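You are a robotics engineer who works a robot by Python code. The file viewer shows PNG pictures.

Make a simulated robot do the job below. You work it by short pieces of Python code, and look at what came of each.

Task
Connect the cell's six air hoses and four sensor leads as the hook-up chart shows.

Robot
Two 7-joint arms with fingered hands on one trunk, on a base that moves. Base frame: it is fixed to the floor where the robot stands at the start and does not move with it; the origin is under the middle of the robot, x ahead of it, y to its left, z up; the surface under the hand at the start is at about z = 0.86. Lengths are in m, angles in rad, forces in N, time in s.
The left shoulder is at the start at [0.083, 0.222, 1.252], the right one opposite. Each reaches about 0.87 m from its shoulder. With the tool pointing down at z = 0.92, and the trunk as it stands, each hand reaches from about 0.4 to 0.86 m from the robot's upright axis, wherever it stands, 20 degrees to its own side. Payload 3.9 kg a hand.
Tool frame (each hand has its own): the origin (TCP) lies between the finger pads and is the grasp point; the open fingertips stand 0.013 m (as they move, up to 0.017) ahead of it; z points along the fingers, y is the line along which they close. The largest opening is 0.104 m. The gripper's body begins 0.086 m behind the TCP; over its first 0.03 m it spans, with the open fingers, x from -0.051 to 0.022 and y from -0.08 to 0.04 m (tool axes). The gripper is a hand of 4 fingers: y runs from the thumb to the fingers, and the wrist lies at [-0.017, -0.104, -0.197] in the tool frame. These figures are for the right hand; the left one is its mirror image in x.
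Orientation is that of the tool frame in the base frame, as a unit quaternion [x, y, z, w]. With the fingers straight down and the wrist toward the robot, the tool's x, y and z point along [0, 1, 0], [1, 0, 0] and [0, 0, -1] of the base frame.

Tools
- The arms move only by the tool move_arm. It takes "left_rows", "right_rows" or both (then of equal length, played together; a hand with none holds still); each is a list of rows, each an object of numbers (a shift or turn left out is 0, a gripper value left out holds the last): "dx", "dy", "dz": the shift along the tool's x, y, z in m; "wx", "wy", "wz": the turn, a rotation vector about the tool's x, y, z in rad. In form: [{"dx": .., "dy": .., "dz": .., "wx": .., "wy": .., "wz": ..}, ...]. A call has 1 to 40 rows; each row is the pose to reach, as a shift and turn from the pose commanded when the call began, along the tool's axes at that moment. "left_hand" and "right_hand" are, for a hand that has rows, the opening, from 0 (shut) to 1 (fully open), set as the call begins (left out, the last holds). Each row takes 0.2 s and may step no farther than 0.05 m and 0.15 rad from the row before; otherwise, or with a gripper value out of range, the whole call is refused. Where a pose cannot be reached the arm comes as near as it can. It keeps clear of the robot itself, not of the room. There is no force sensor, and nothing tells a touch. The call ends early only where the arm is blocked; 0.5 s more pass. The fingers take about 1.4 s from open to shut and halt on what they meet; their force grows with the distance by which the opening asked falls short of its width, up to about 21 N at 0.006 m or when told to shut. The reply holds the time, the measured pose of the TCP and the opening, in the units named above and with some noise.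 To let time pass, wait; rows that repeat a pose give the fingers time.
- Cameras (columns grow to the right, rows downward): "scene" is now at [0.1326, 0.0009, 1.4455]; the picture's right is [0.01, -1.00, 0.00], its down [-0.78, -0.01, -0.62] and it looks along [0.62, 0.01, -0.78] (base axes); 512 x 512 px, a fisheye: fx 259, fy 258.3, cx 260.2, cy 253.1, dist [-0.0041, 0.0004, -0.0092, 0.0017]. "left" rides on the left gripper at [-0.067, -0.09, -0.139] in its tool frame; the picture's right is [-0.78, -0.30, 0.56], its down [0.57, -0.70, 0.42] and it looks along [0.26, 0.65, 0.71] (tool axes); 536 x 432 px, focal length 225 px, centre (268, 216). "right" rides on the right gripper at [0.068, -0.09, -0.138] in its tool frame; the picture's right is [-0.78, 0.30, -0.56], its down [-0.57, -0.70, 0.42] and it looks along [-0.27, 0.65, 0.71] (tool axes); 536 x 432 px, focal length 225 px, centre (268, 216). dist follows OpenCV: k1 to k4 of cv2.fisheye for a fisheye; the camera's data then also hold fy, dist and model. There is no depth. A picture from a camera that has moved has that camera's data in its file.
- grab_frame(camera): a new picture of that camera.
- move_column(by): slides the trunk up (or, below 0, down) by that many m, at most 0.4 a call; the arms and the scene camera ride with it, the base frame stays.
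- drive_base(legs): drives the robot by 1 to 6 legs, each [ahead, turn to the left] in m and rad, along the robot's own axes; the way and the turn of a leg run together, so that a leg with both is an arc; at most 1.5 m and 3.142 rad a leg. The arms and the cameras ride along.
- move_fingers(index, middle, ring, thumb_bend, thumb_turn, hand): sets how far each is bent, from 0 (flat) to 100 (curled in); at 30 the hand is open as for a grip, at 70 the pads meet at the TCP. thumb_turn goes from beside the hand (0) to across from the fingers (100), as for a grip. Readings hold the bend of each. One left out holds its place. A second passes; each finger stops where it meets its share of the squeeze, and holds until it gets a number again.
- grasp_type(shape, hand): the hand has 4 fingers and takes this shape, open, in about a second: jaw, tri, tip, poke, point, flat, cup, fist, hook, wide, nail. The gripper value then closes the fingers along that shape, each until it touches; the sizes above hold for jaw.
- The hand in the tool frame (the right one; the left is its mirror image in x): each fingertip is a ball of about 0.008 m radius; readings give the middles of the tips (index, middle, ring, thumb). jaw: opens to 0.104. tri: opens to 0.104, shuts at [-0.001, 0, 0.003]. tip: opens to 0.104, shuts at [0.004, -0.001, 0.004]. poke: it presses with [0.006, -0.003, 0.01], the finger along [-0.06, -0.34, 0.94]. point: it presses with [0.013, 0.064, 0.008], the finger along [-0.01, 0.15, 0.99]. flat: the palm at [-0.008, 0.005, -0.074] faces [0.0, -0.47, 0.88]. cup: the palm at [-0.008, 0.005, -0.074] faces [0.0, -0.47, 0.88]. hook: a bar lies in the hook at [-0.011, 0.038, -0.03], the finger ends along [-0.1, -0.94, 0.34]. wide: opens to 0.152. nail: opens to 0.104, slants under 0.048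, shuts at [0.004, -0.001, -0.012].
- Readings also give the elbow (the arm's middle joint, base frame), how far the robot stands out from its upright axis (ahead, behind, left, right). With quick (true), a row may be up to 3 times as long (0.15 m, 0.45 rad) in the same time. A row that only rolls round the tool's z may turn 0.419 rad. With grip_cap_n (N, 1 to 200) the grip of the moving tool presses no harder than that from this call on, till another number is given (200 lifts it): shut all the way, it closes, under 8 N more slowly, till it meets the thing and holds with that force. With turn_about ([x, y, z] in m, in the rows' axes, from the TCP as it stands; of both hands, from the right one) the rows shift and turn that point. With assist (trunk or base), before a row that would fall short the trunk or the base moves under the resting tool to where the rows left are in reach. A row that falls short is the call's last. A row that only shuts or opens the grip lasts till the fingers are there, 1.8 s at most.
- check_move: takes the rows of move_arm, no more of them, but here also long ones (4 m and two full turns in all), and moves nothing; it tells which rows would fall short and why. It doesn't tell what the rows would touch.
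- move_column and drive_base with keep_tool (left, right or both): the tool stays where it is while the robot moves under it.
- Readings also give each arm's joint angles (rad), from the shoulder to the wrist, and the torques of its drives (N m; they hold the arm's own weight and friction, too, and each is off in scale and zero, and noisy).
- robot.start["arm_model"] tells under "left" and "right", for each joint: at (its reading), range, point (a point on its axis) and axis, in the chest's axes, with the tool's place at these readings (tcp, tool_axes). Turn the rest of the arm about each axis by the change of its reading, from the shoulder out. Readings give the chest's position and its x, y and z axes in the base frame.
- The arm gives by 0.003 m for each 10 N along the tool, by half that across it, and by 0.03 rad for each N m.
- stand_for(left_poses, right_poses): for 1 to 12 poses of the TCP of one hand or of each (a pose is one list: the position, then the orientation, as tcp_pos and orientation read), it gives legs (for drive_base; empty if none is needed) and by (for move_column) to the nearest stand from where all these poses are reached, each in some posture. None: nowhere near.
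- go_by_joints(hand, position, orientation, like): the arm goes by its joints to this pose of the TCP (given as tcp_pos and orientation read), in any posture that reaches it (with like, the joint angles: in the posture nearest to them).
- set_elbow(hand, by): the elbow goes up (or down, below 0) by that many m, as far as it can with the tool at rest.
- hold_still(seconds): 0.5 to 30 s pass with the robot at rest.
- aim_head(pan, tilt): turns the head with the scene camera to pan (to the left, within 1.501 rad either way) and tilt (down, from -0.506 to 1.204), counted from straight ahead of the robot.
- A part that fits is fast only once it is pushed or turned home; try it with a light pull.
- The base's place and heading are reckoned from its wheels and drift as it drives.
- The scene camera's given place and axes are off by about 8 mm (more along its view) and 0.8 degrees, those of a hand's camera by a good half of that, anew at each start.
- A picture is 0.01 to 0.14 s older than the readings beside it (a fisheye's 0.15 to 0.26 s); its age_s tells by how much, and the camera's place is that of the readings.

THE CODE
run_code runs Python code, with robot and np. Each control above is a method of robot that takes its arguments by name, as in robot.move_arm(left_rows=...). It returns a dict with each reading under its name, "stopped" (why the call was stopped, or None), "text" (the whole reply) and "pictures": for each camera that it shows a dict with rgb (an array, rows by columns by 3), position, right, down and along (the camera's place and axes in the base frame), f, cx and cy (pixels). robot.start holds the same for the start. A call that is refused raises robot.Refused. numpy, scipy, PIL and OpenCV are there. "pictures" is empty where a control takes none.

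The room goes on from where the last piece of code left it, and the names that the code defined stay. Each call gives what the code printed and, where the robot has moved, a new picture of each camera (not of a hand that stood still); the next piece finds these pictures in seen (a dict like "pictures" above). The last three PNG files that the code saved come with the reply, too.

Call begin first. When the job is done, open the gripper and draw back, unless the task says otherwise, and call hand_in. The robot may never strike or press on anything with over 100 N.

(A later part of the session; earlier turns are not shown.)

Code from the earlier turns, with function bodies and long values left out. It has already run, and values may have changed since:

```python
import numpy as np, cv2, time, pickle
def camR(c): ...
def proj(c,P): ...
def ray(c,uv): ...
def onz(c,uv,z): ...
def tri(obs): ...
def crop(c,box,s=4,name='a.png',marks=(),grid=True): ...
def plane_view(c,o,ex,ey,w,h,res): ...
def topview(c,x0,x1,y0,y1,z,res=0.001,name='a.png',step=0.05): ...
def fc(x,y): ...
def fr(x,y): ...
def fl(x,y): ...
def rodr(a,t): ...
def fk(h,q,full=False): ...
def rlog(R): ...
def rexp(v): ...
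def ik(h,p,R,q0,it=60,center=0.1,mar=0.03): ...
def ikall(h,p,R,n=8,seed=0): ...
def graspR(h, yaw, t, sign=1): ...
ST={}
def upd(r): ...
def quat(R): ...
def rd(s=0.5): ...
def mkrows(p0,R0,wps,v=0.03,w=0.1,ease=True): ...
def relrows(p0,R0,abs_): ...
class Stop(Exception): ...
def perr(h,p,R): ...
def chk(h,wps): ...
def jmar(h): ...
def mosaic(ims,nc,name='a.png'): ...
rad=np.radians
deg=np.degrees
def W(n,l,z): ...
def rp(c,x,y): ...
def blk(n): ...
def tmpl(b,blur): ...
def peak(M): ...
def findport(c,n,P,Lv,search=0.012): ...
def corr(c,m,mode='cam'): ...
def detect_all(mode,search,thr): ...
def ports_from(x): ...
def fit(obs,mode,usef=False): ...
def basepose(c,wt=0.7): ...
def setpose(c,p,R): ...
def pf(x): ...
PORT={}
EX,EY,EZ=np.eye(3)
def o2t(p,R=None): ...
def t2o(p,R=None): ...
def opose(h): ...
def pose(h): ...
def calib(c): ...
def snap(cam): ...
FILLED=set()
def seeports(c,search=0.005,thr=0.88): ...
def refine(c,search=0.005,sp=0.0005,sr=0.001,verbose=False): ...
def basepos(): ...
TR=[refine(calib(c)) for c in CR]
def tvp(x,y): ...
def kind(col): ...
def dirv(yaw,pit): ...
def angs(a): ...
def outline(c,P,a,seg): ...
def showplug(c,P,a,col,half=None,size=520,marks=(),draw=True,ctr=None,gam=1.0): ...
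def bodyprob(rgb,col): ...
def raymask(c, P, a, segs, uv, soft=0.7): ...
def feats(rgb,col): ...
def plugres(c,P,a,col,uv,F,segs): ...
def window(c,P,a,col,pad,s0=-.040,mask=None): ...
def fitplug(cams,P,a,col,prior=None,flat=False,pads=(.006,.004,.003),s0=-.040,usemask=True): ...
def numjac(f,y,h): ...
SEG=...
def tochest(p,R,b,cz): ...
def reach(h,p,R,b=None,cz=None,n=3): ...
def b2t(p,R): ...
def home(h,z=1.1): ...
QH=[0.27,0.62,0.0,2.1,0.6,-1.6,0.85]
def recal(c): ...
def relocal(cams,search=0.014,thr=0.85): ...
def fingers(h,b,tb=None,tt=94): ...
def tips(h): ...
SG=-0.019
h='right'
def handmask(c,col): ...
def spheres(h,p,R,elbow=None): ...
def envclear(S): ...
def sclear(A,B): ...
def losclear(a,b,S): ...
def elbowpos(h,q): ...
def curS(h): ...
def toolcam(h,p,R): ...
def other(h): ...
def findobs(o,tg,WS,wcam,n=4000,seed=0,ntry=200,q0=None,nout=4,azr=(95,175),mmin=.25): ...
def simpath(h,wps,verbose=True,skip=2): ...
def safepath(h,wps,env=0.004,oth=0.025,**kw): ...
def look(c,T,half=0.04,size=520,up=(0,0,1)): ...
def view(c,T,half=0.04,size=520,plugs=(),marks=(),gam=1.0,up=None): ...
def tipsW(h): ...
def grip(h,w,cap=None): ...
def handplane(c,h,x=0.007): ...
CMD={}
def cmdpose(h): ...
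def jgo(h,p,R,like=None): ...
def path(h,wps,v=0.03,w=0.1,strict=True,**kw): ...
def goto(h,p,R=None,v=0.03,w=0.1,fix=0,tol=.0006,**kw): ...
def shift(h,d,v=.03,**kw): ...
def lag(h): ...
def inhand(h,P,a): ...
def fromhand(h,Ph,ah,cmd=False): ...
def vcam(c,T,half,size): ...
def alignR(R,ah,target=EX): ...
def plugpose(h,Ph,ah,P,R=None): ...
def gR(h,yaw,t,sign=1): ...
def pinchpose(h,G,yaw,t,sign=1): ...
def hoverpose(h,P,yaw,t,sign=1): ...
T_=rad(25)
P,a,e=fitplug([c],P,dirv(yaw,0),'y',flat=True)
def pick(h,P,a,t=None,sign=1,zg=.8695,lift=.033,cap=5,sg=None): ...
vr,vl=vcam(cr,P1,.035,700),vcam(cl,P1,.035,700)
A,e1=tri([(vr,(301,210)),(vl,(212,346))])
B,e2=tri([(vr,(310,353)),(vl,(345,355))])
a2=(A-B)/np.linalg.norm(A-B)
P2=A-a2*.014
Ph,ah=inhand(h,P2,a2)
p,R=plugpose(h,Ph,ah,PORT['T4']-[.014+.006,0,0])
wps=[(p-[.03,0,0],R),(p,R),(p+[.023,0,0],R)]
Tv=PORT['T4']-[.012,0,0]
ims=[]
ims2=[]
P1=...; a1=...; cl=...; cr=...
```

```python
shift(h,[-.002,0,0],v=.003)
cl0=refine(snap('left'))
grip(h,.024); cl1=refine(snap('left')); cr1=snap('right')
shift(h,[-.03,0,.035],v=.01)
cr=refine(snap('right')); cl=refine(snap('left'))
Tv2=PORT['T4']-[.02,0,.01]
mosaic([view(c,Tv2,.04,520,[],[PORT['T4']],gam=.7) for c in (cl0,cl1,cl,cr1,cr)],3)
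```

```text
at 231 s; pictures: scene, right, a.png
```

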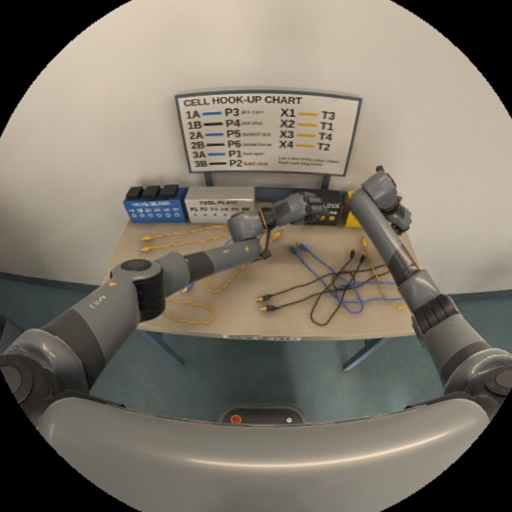

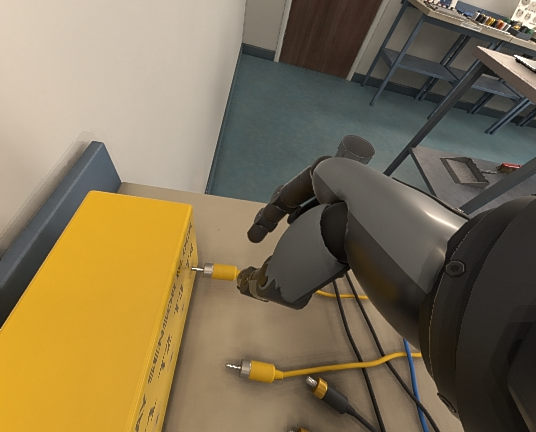

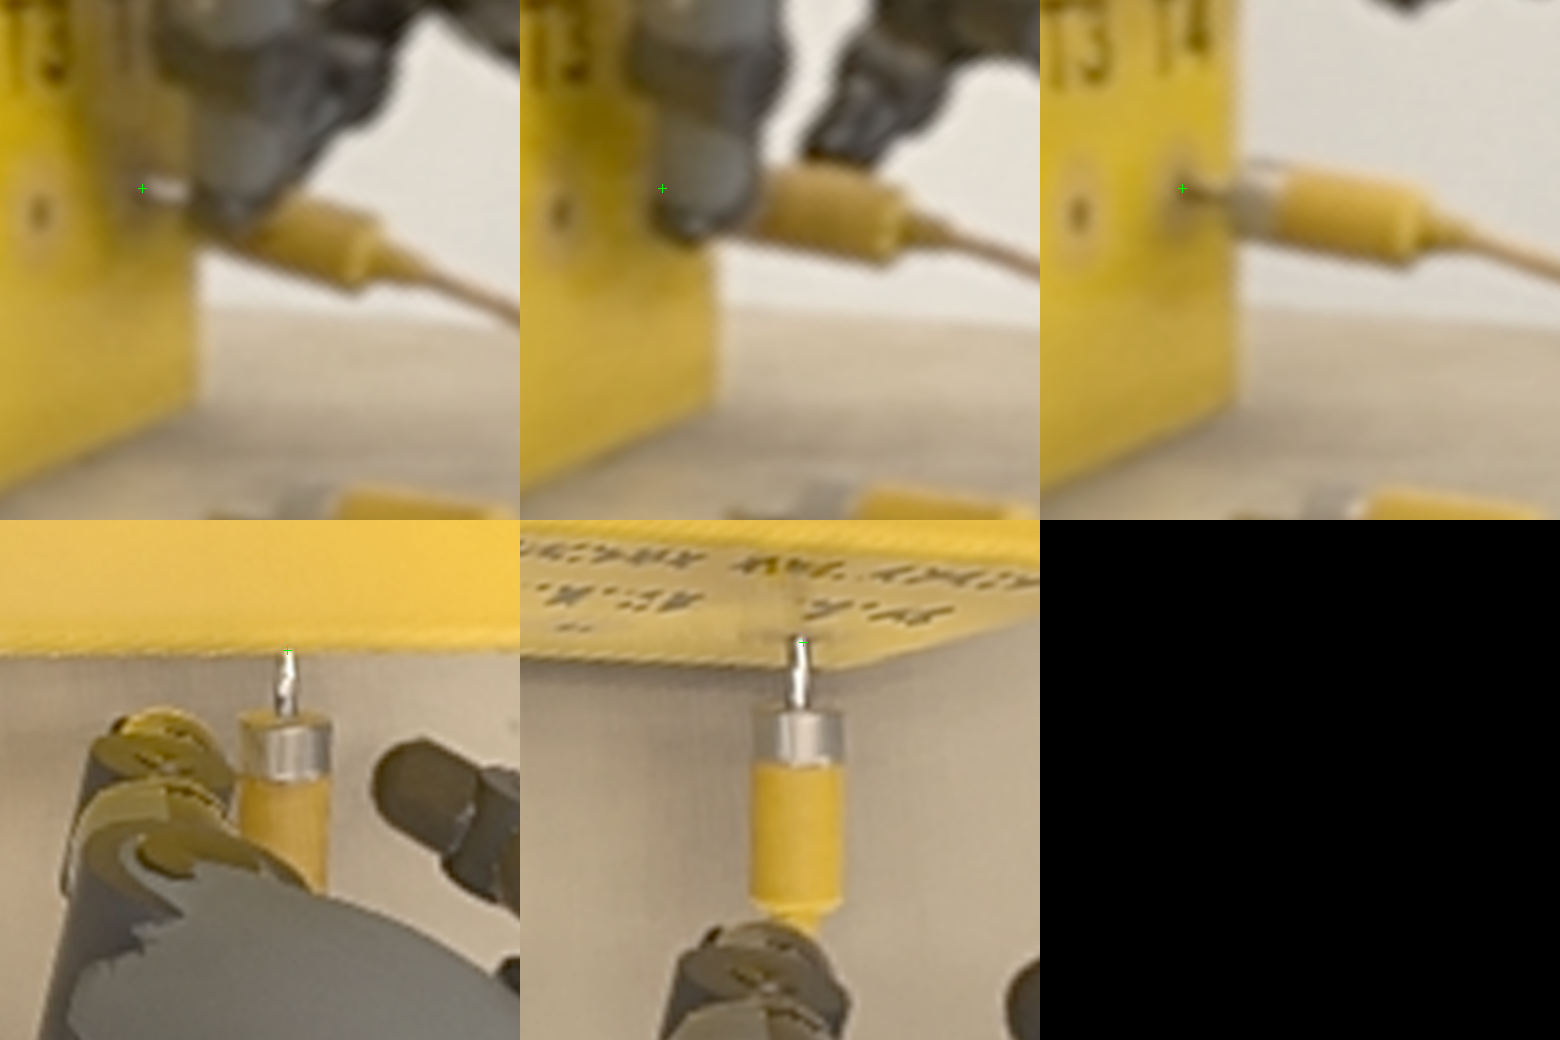

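```python
pr=lambda P,a: np.r_[(P-a*(P[0]/a[0])-PORT['T4'])[1:]/.0005]
P1,a1,e=fitplug([cr,cl],PORT['T4']-[.010,0,.001],dirv(0,rad(7)),'y',prior=pr,s0=-.04); print((P1-PORT['T4'])*1000,deg(angs(a1)),e)
im0=[view(c,Tv2,.04,520,[(P1,a1,'y')],gam=.7) for c in (cr,cl)]
PC={'right':np.array([.004,-.0025,.0045]),'left':np.array([-.004,-.0025,.0045])}
G=P1+a1*(-.021); 
p,R=pinchpose(h,G,0,T_); p=p+R[:,2]*.001
safepath(h,[(p+[-.005,0,.02],R),(p,R)],v=.008); print(lag(h))
grip(h,0,cap=15); print(ST['right_gripper_width'],tips(h),lag(h))
cr=snap('right'); cl=refine(snap('left'))
mosaic(im0+[view(c,Tv2,.04,520,[(P1,a1,'y')],gam=.7) for c in (cr,cl)],2)
```

```text
[-9.8282  0.0421 -1.0346] [0.0815 6.1088] 0.26214146816405876
[-1.2  1.  -0.9]
0.0097 (array([0.008 , 0.0108, 0.0042]), array([-0.0006, -0.0125,  0.0018])) [-1.   1.8  1. ]
at 235 s; pictures: scene, right, a.png
```

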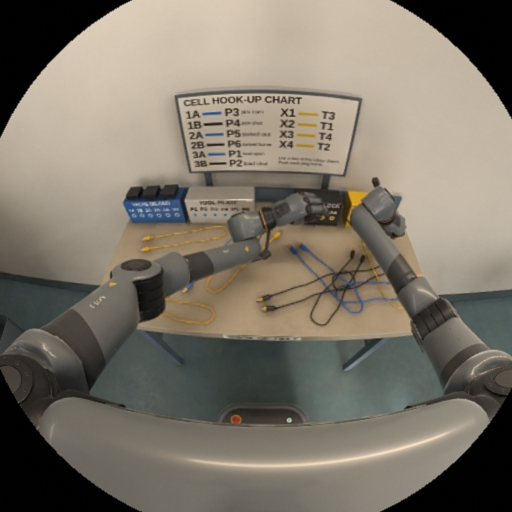

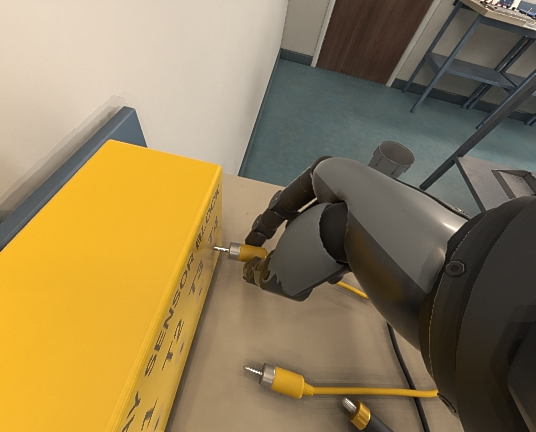

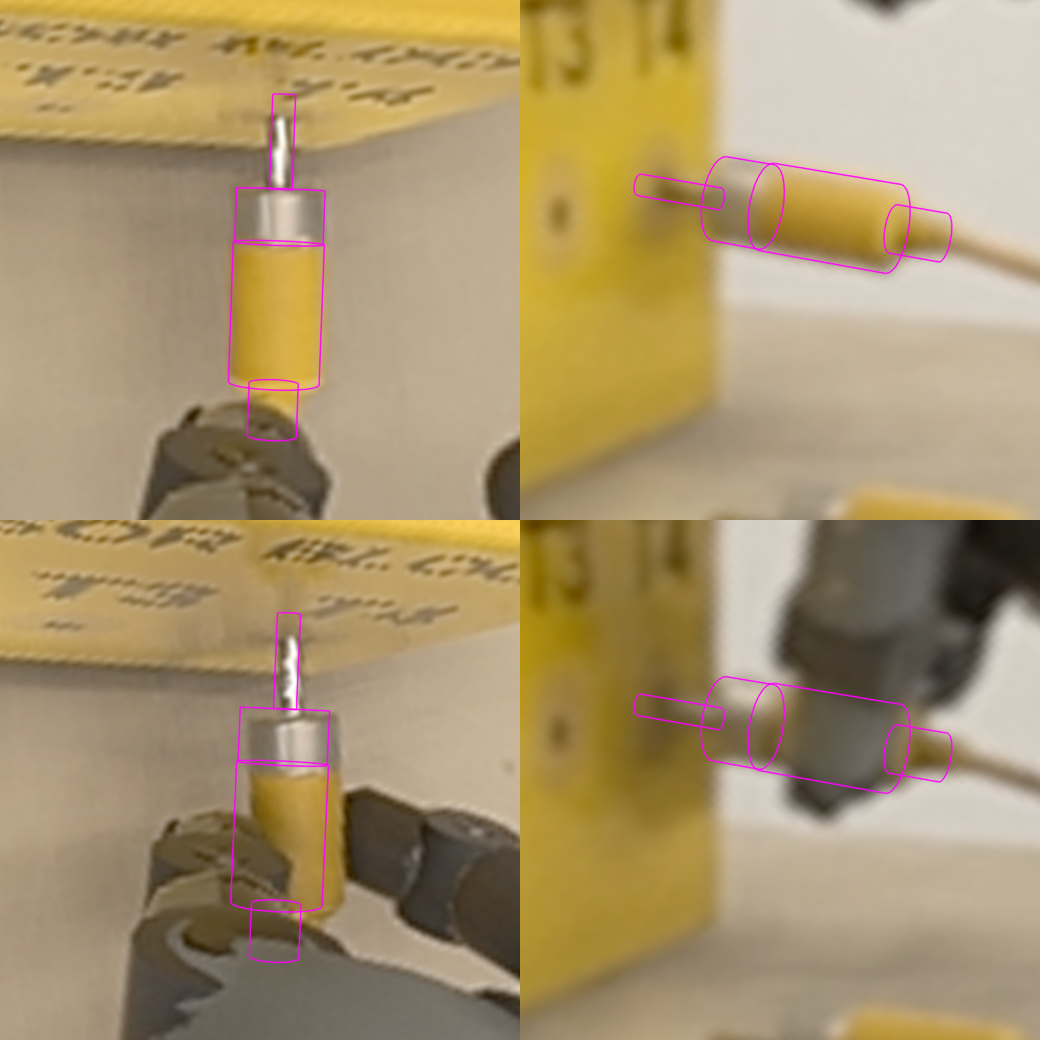

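```python
shift(h,[0,.002,.003],v=.002); print(lag(h))
Ph,ah=inhand(h,PORT['T4']-[.010,0,0],EX)
ims=[];ims2=[]
for d in [.004,.005,.004]:
    shift(h,[d,0,0],v=.002); 
    P1,a1=fromhand(h,Ph,ah); print(((P1-PORT['T4'])*1000).round(1),lag(h),ST['right_gripper_width'],tips(h),ST['right_joint torques'])
    cr=snap('right'); cl=refine(snap('left'))
    ims.append(view(cr,Tv,.03,520,[(P1,a1,'y')],[PORT['T4']],gam=.7)); ims2.append(view(cl,Tv,.03,520,[(P1,a1,'y')],[PORT['T4']],gam=.7))
    if lag(h)[0]>5: break
mosaic(ims+ims2,len(ims))
```

```text
[-0.5  2.   0.7]
[-7.7  0.1  0.8] [ 1.2  1.9 -0.2] 0.0098 (array([0.0077, 0.0119, 0.0032]), array([-0.0015, -0.0103,  0.0017])) [18.98, 3.94, 4.02, 7.31, -1.67, 1.25, 0.05]
[-4.3  0.8 -0.2] [2.8 1.1 0.8] 0.0097 (array([0.0077, 0.0119, 0.0032]), array([-0.0015, -0.0103,  0.0017])) [21.53, 4.54, 3.87, 7.17, -1.98, 2.12, 0.14]
[-3.7  1.1 -0.3] [6.2 0.9 0.9] 0.0097 (array([0.0077, 0.0119, 0.0032]), array([-0.002 , -0.0107,  0.0024])) [24.18, 4.16, 3.78, 7.99, -2.31, 3.16, 0.27]
at 239 s; pictures: scene, right, a.png
```

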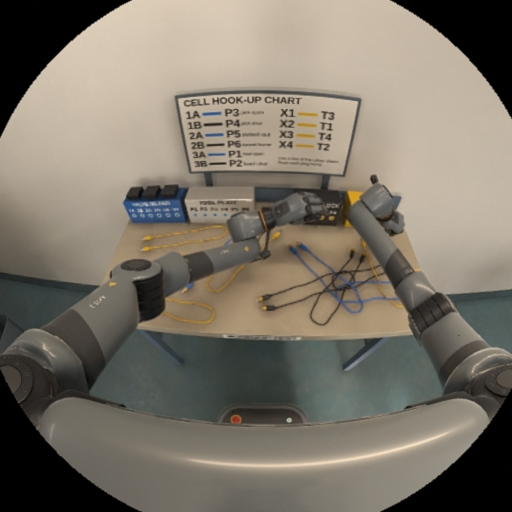

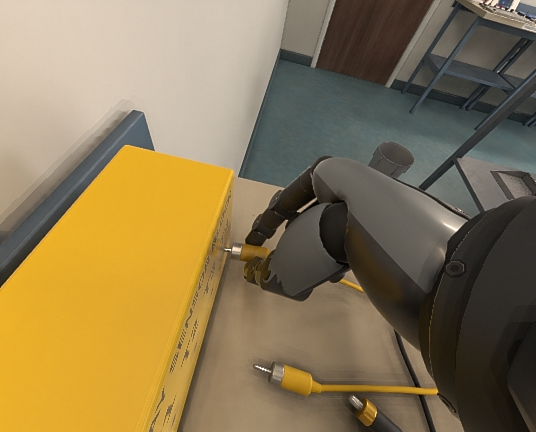

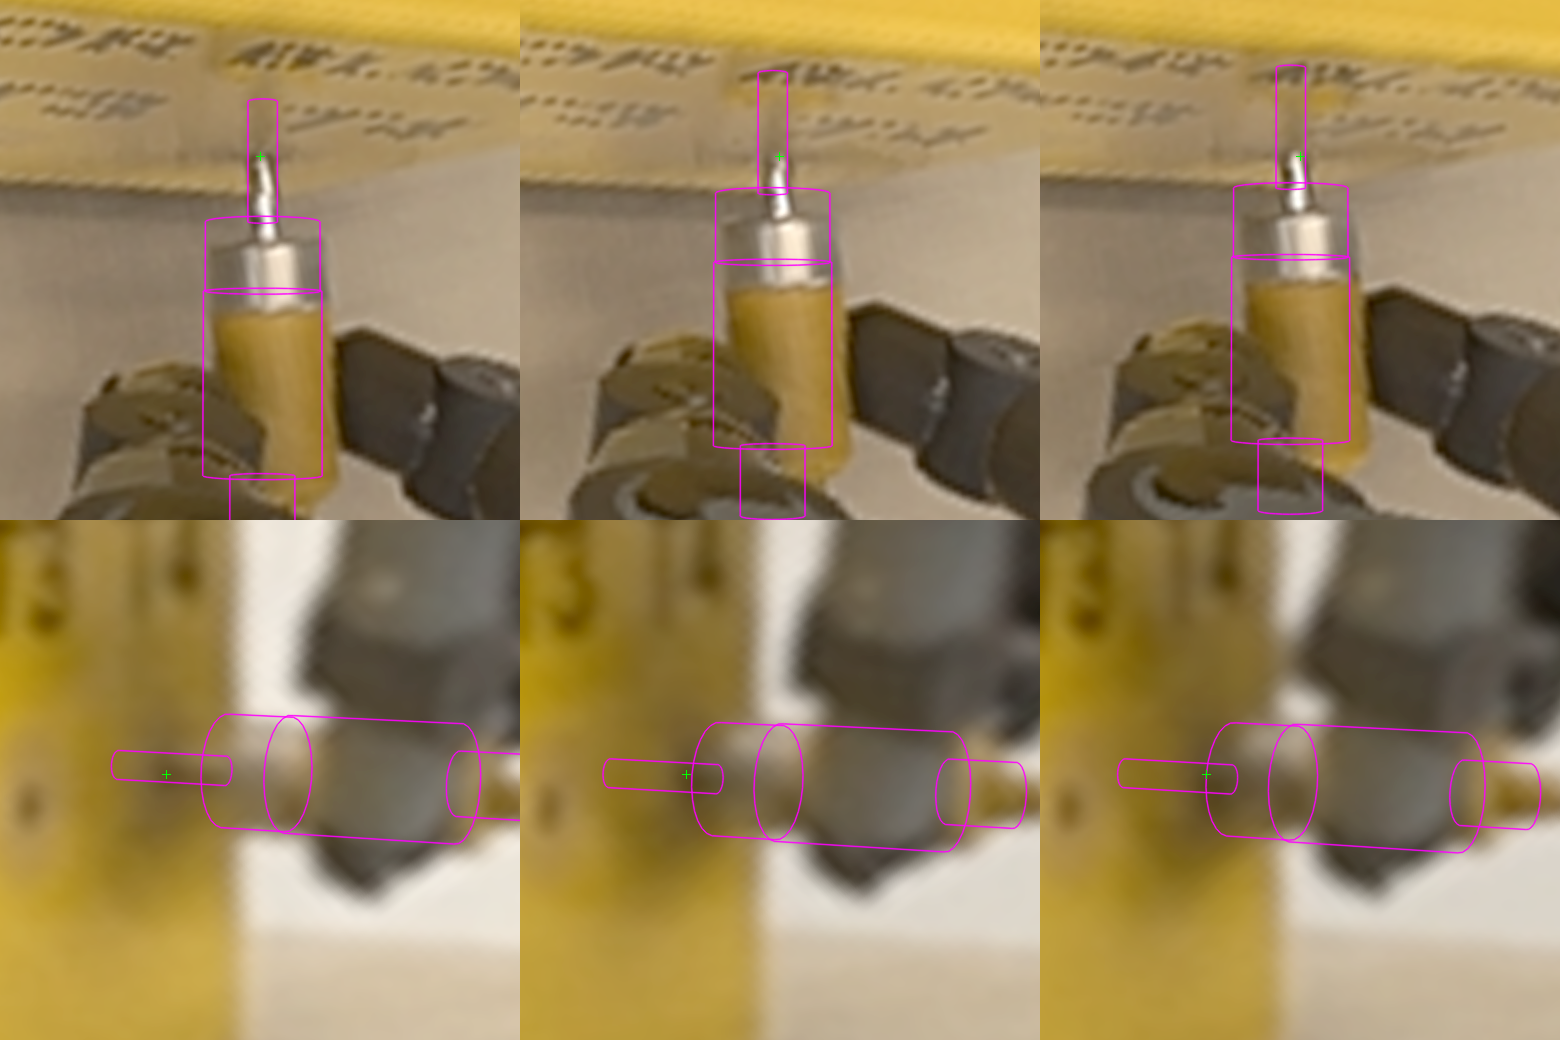

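```python
def tq(h): return np.array(ST[h+'_joint torques'])
def force(h,t0):
    q=np.array(ST[h+'_joint angles']); J=fk(h,q,True)[2][:3]; w=1/np.array([1.2,.8,.6,.8,.2,.2,.1])
    F=np.linalg.lstsq(J.T*w[:,None],(tq(h)-t0)*w,rcond=None)[0]
    return (rexp([0,0,basepos()[2]])@F).round(1)
t0=np.array([18.0,5.0,3.3,5.6,-1.5,0.5,0.03]); print(force(h,t0))
def turn_at(h,C,rv,d=(0,0,0),**kw):
    p,R=cmdpose(h); Q=rexp(rv); C=np.array(C); return path(h,[(C+Q@(p-C)+d,Q@R)],**kw)
turn_at(h,PORT['T4'],[0,0,rad(-4)],w=.03); print(lag(h),force(h,t0))
ims=[];ims2=[]
for d in [0,.003,.003]:
    if d: shift(h,[d,0,0],v=.002); 
    P1,a1=fromhand(h,Ph,ah); print(((P1-PORT['T4'])*1000).round(1),lag(h),ST['right_gripper_width'],tips(h),force(h,t0))
    cr=snap('right'); cl=refine(snap('left'))
    ims.append(view(cr,Tv,.03,520,[(P1,a1,'y')],[PORT['T4']],gam=.7)); ims2.append(view(cl,Tv,.03,520,[(P1,a1,'y')],[PORT['T4']],gam=.7))
    if force(h,t0)[0]>25: break
mosaic(ims+ims2,len(ims))
```

```text
[12.8  0.7  0.8]
[5.1 1.2 1.5] [8.8 1.  0.8]
[-2.4  0.6 -0.8] [5.1 1.2 1.5] 0.0101 (array([0.0077, 0.0119, 0.0032]), array([-0.0002, -0.0118,  0.0017])) [8.8 1.  0.8]
[ 0.8  1.3 -1. ] [4.8 0.5 1.7] 0.0101 (array([0.0077, 0.0119, 0.0032]), array([-0.0002, -0.0118,  0.0017])) [ 9.8  0.2 -0.2]
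[2.3 0.4 1. ] [ 6.3  1.4 -0.3] 0.0102 (array([0.0077, 0.0119, 0.0032]), array([-0.0002, -0.0118,  0.0017])) [11.2  0.4 -0. ]
at 241 s; pictures: scene, right, a.png
```

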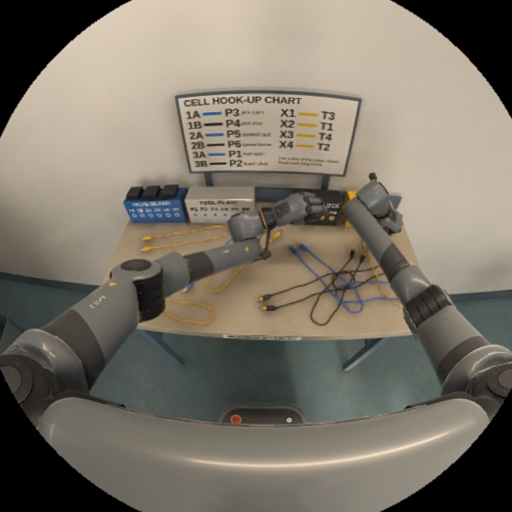

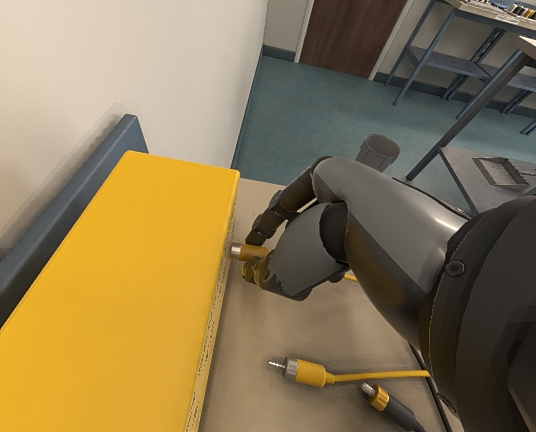

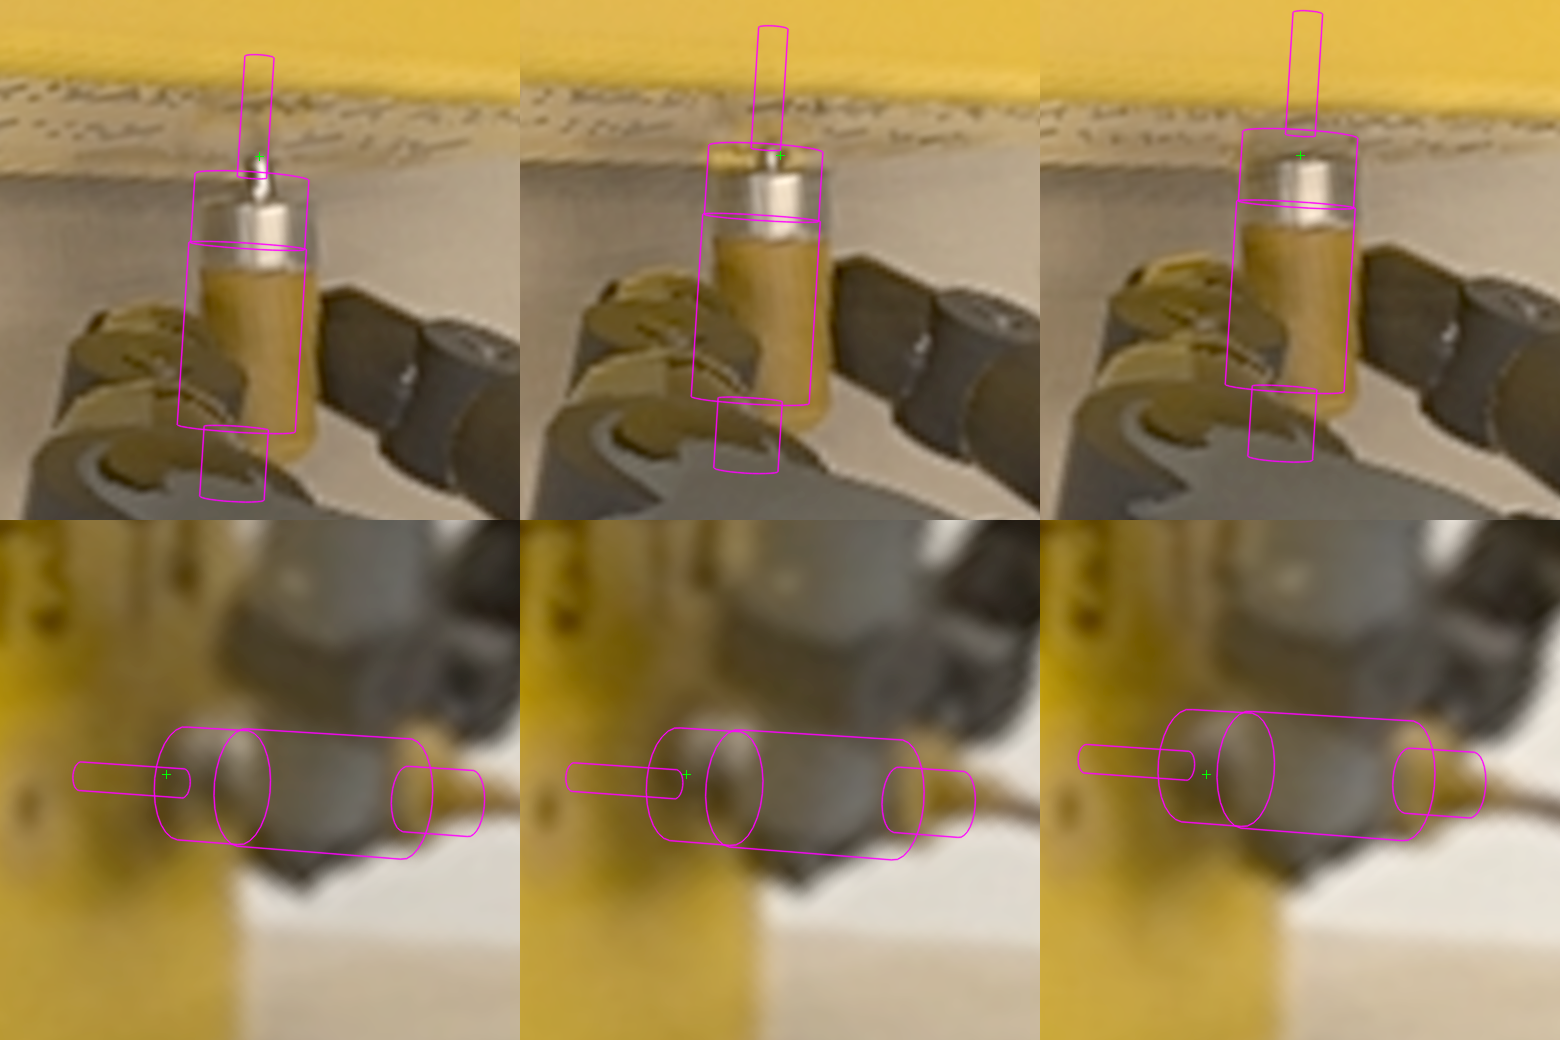

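```python
ims=[]
for d in [.003,.003]:
    shift(h,[d,0,0],v=.002); P1,a1=fromhand(h,Ph,ah); print(((P1-PORT['T4'])*1000).round(1),lag(h),ST['right_gripper_width'],force(h,t0))
ims.append(view(snap('right'),Tv,.03,520,[],[PORT['T4']],gam=.7))
shift(h,[-lag(h)[0]/1000,0,0],v=.004);P1,a1=fromhand(h,Ph,ah); print('relaxed',((P1-PORT['T4'])*1000).round(1),lag(h),force(h,t0))
shift(h,[-.004,0,0],v=.002);P1,a1=fromhand(h,Ph,ah); print('pull',((P1-PORT['T4'])*1000).round(1),lag(h),force(h,t0))
ims.append(view(snap('right'),Tv,.03,520,[],[PORT['T4']],gam=.7))
shift(h,[.003,0,0],v=.003)
grip(h,.024); shift(h,[-.015,0,.025],v=.008); shift(h,[-.04,0,.01])
cr=refine(snap('right')); cl=refine(snap('left'))
ims+=[view(c,Tv,.03,520,[(PORT['T4'],EX,'y')],gam=.7) for c in (cr,cl)]
mosaic(ims,2)
```

```text
[3.4 0.9 1.3] [ 8.2  0.9 -0.7] 0.0102 [15.   0.5  0.4]
[7.6 1.9 1.6] [ 7.  -0.1 -0.9] 0.0105 [14.   0.2 -0.5]
relaxed [5.6 2.7 0.2] [ 2.  -0.8  0.6] [ 2.7  2.7 -0.4]
pull [4.8 1.2 0.2] [-1.2  0.8  0.6] [-4.6  1.1 -0.3]
at 250 s; pictures: scene, right, a.png
```

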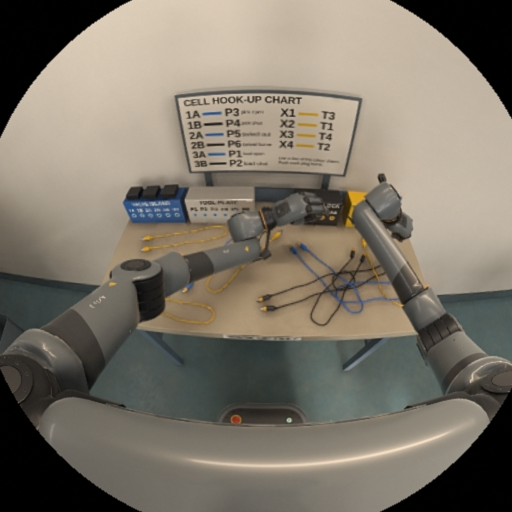

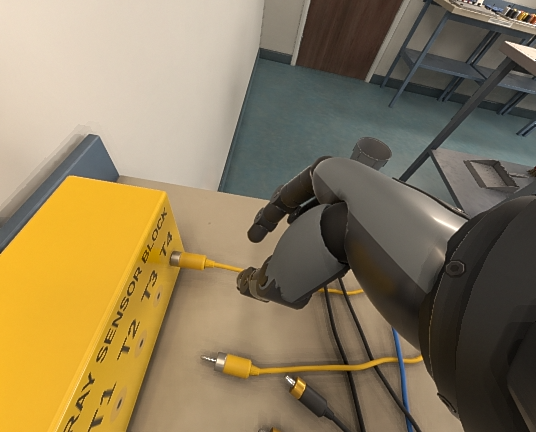

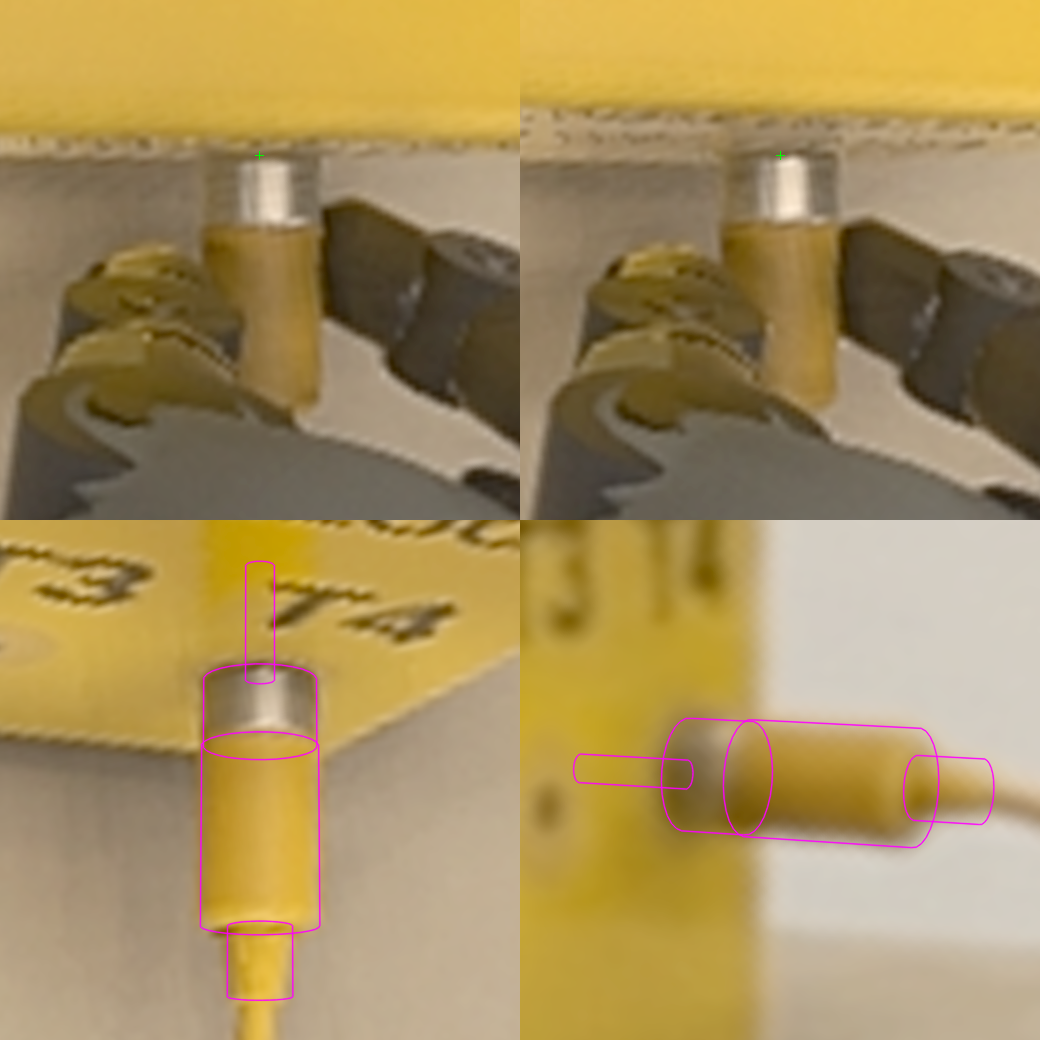

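```python
FILLED.add('T4'); DONE={'T4':'Y1'}
safepath(h,[pinchpose(h,[-.27,-.70,.93],rad(80),T_)]); rd()
cr=snap('right')
a_=topview(cr,-.40,0.0,-.72,-.30,.863,.0005,None); b_=topview(TR[10],-.40,0.0,-.72,-.30,.863,.0005,None)
mosaic([a_,b_],2,'a.png')
crop(cr,(0,150,280,432),4,'b.png',grid=False)
```

```text
at 253 s; pictures: scene, right, a.png, b.png
```

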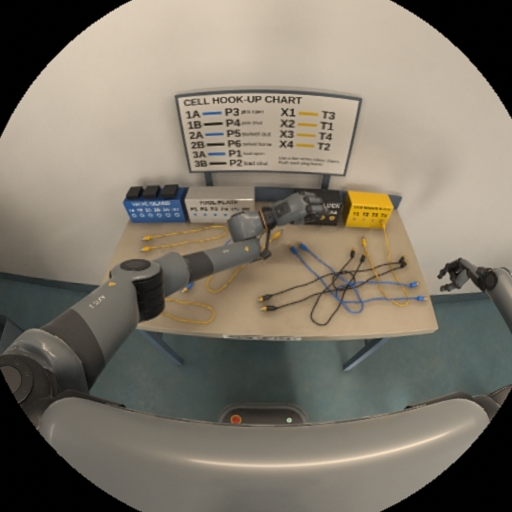

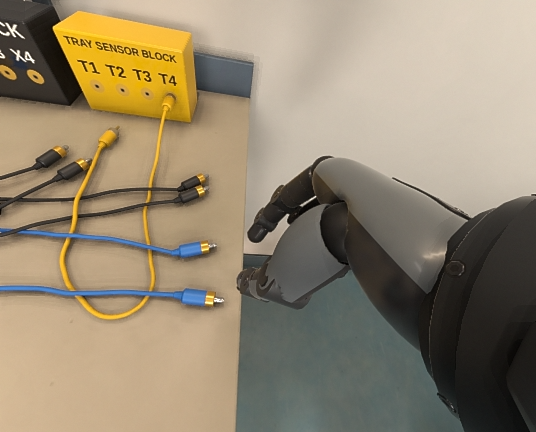

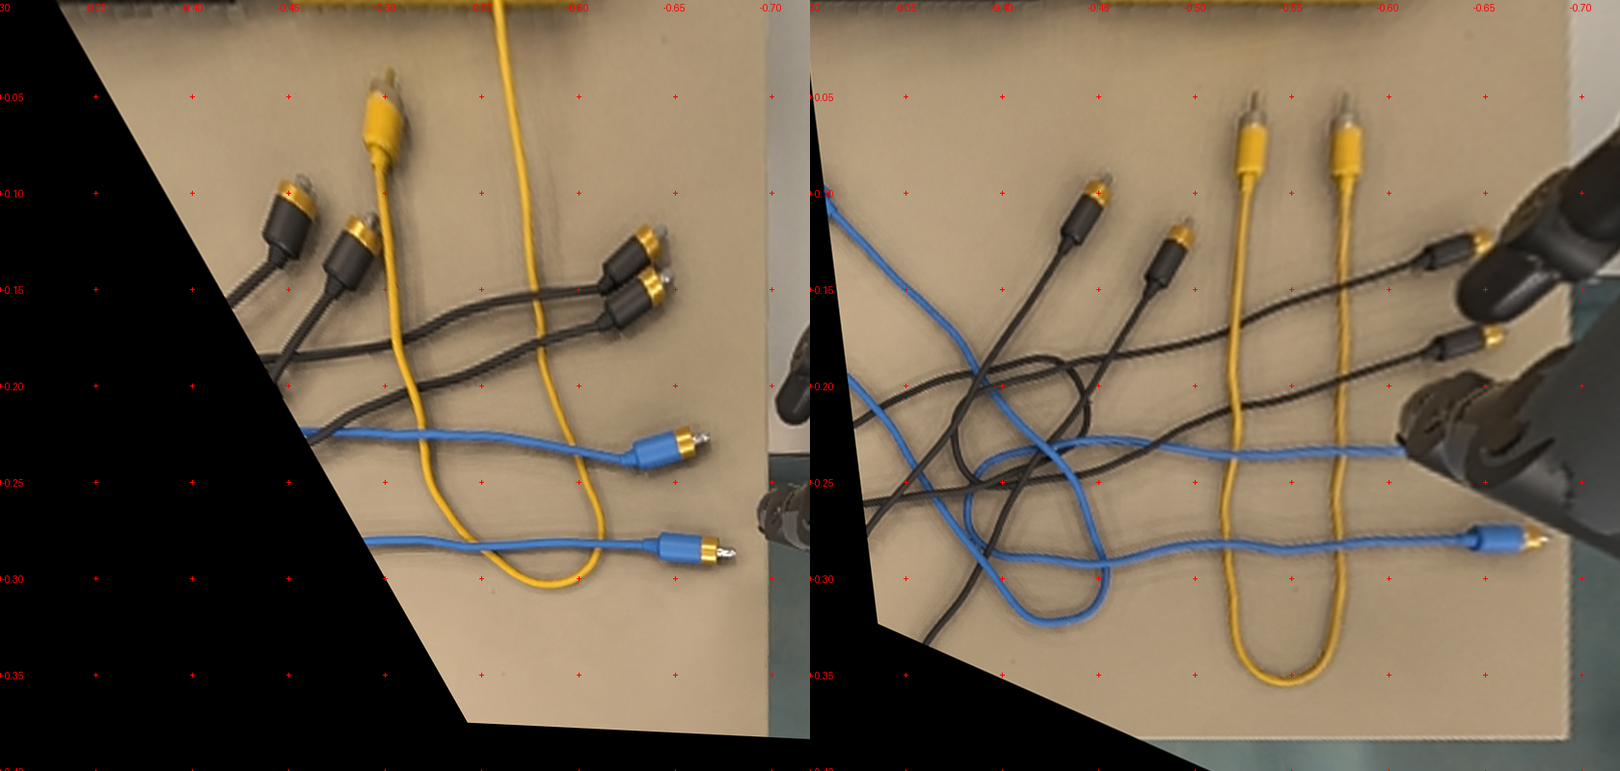

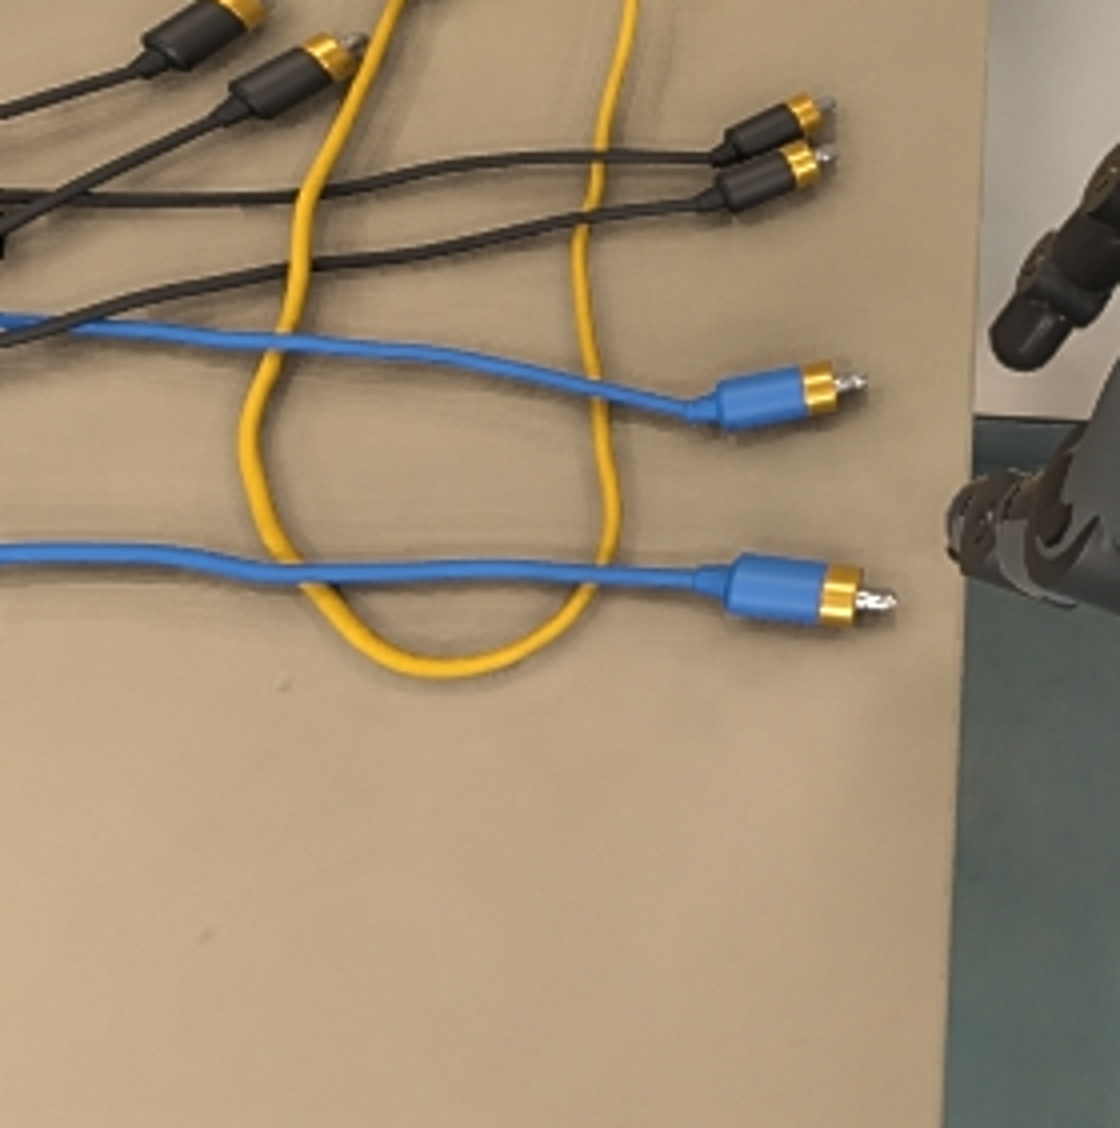

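```python
pl,Rl=pose('left'); CMD.pop('left',None)
hl=home('left',1.08)
safepath('left',[(pl+[-.05,.15,.08],Rl),hl],env=.03); jgo('left',*hl,like=QH); print(ST['left_joint angles'])
TC=[]
for G,yaw,t in [([-.24,-.50,.905],90,0),([-.31,-.46,.905],45,0),([-.22,-.44,.905],90,-10),([-.31,-.46,.905],100,0)]:
    try:
        safepath(h,[pinchpose(h,G,rad(yaw),rad(t))]); rd(); TC.append(snap(h))
    except Stop as e: print(e)
mosaic([topview(c,-.34,-.15,-.53,-.29,.864,.0003,None) for c in TC],2)
```

```text
[0.098, 0.949, -0.047, 2.232, 0.724, -1.354, 1.066]
at 269 s; pictures: scene, right, left, a.png
```

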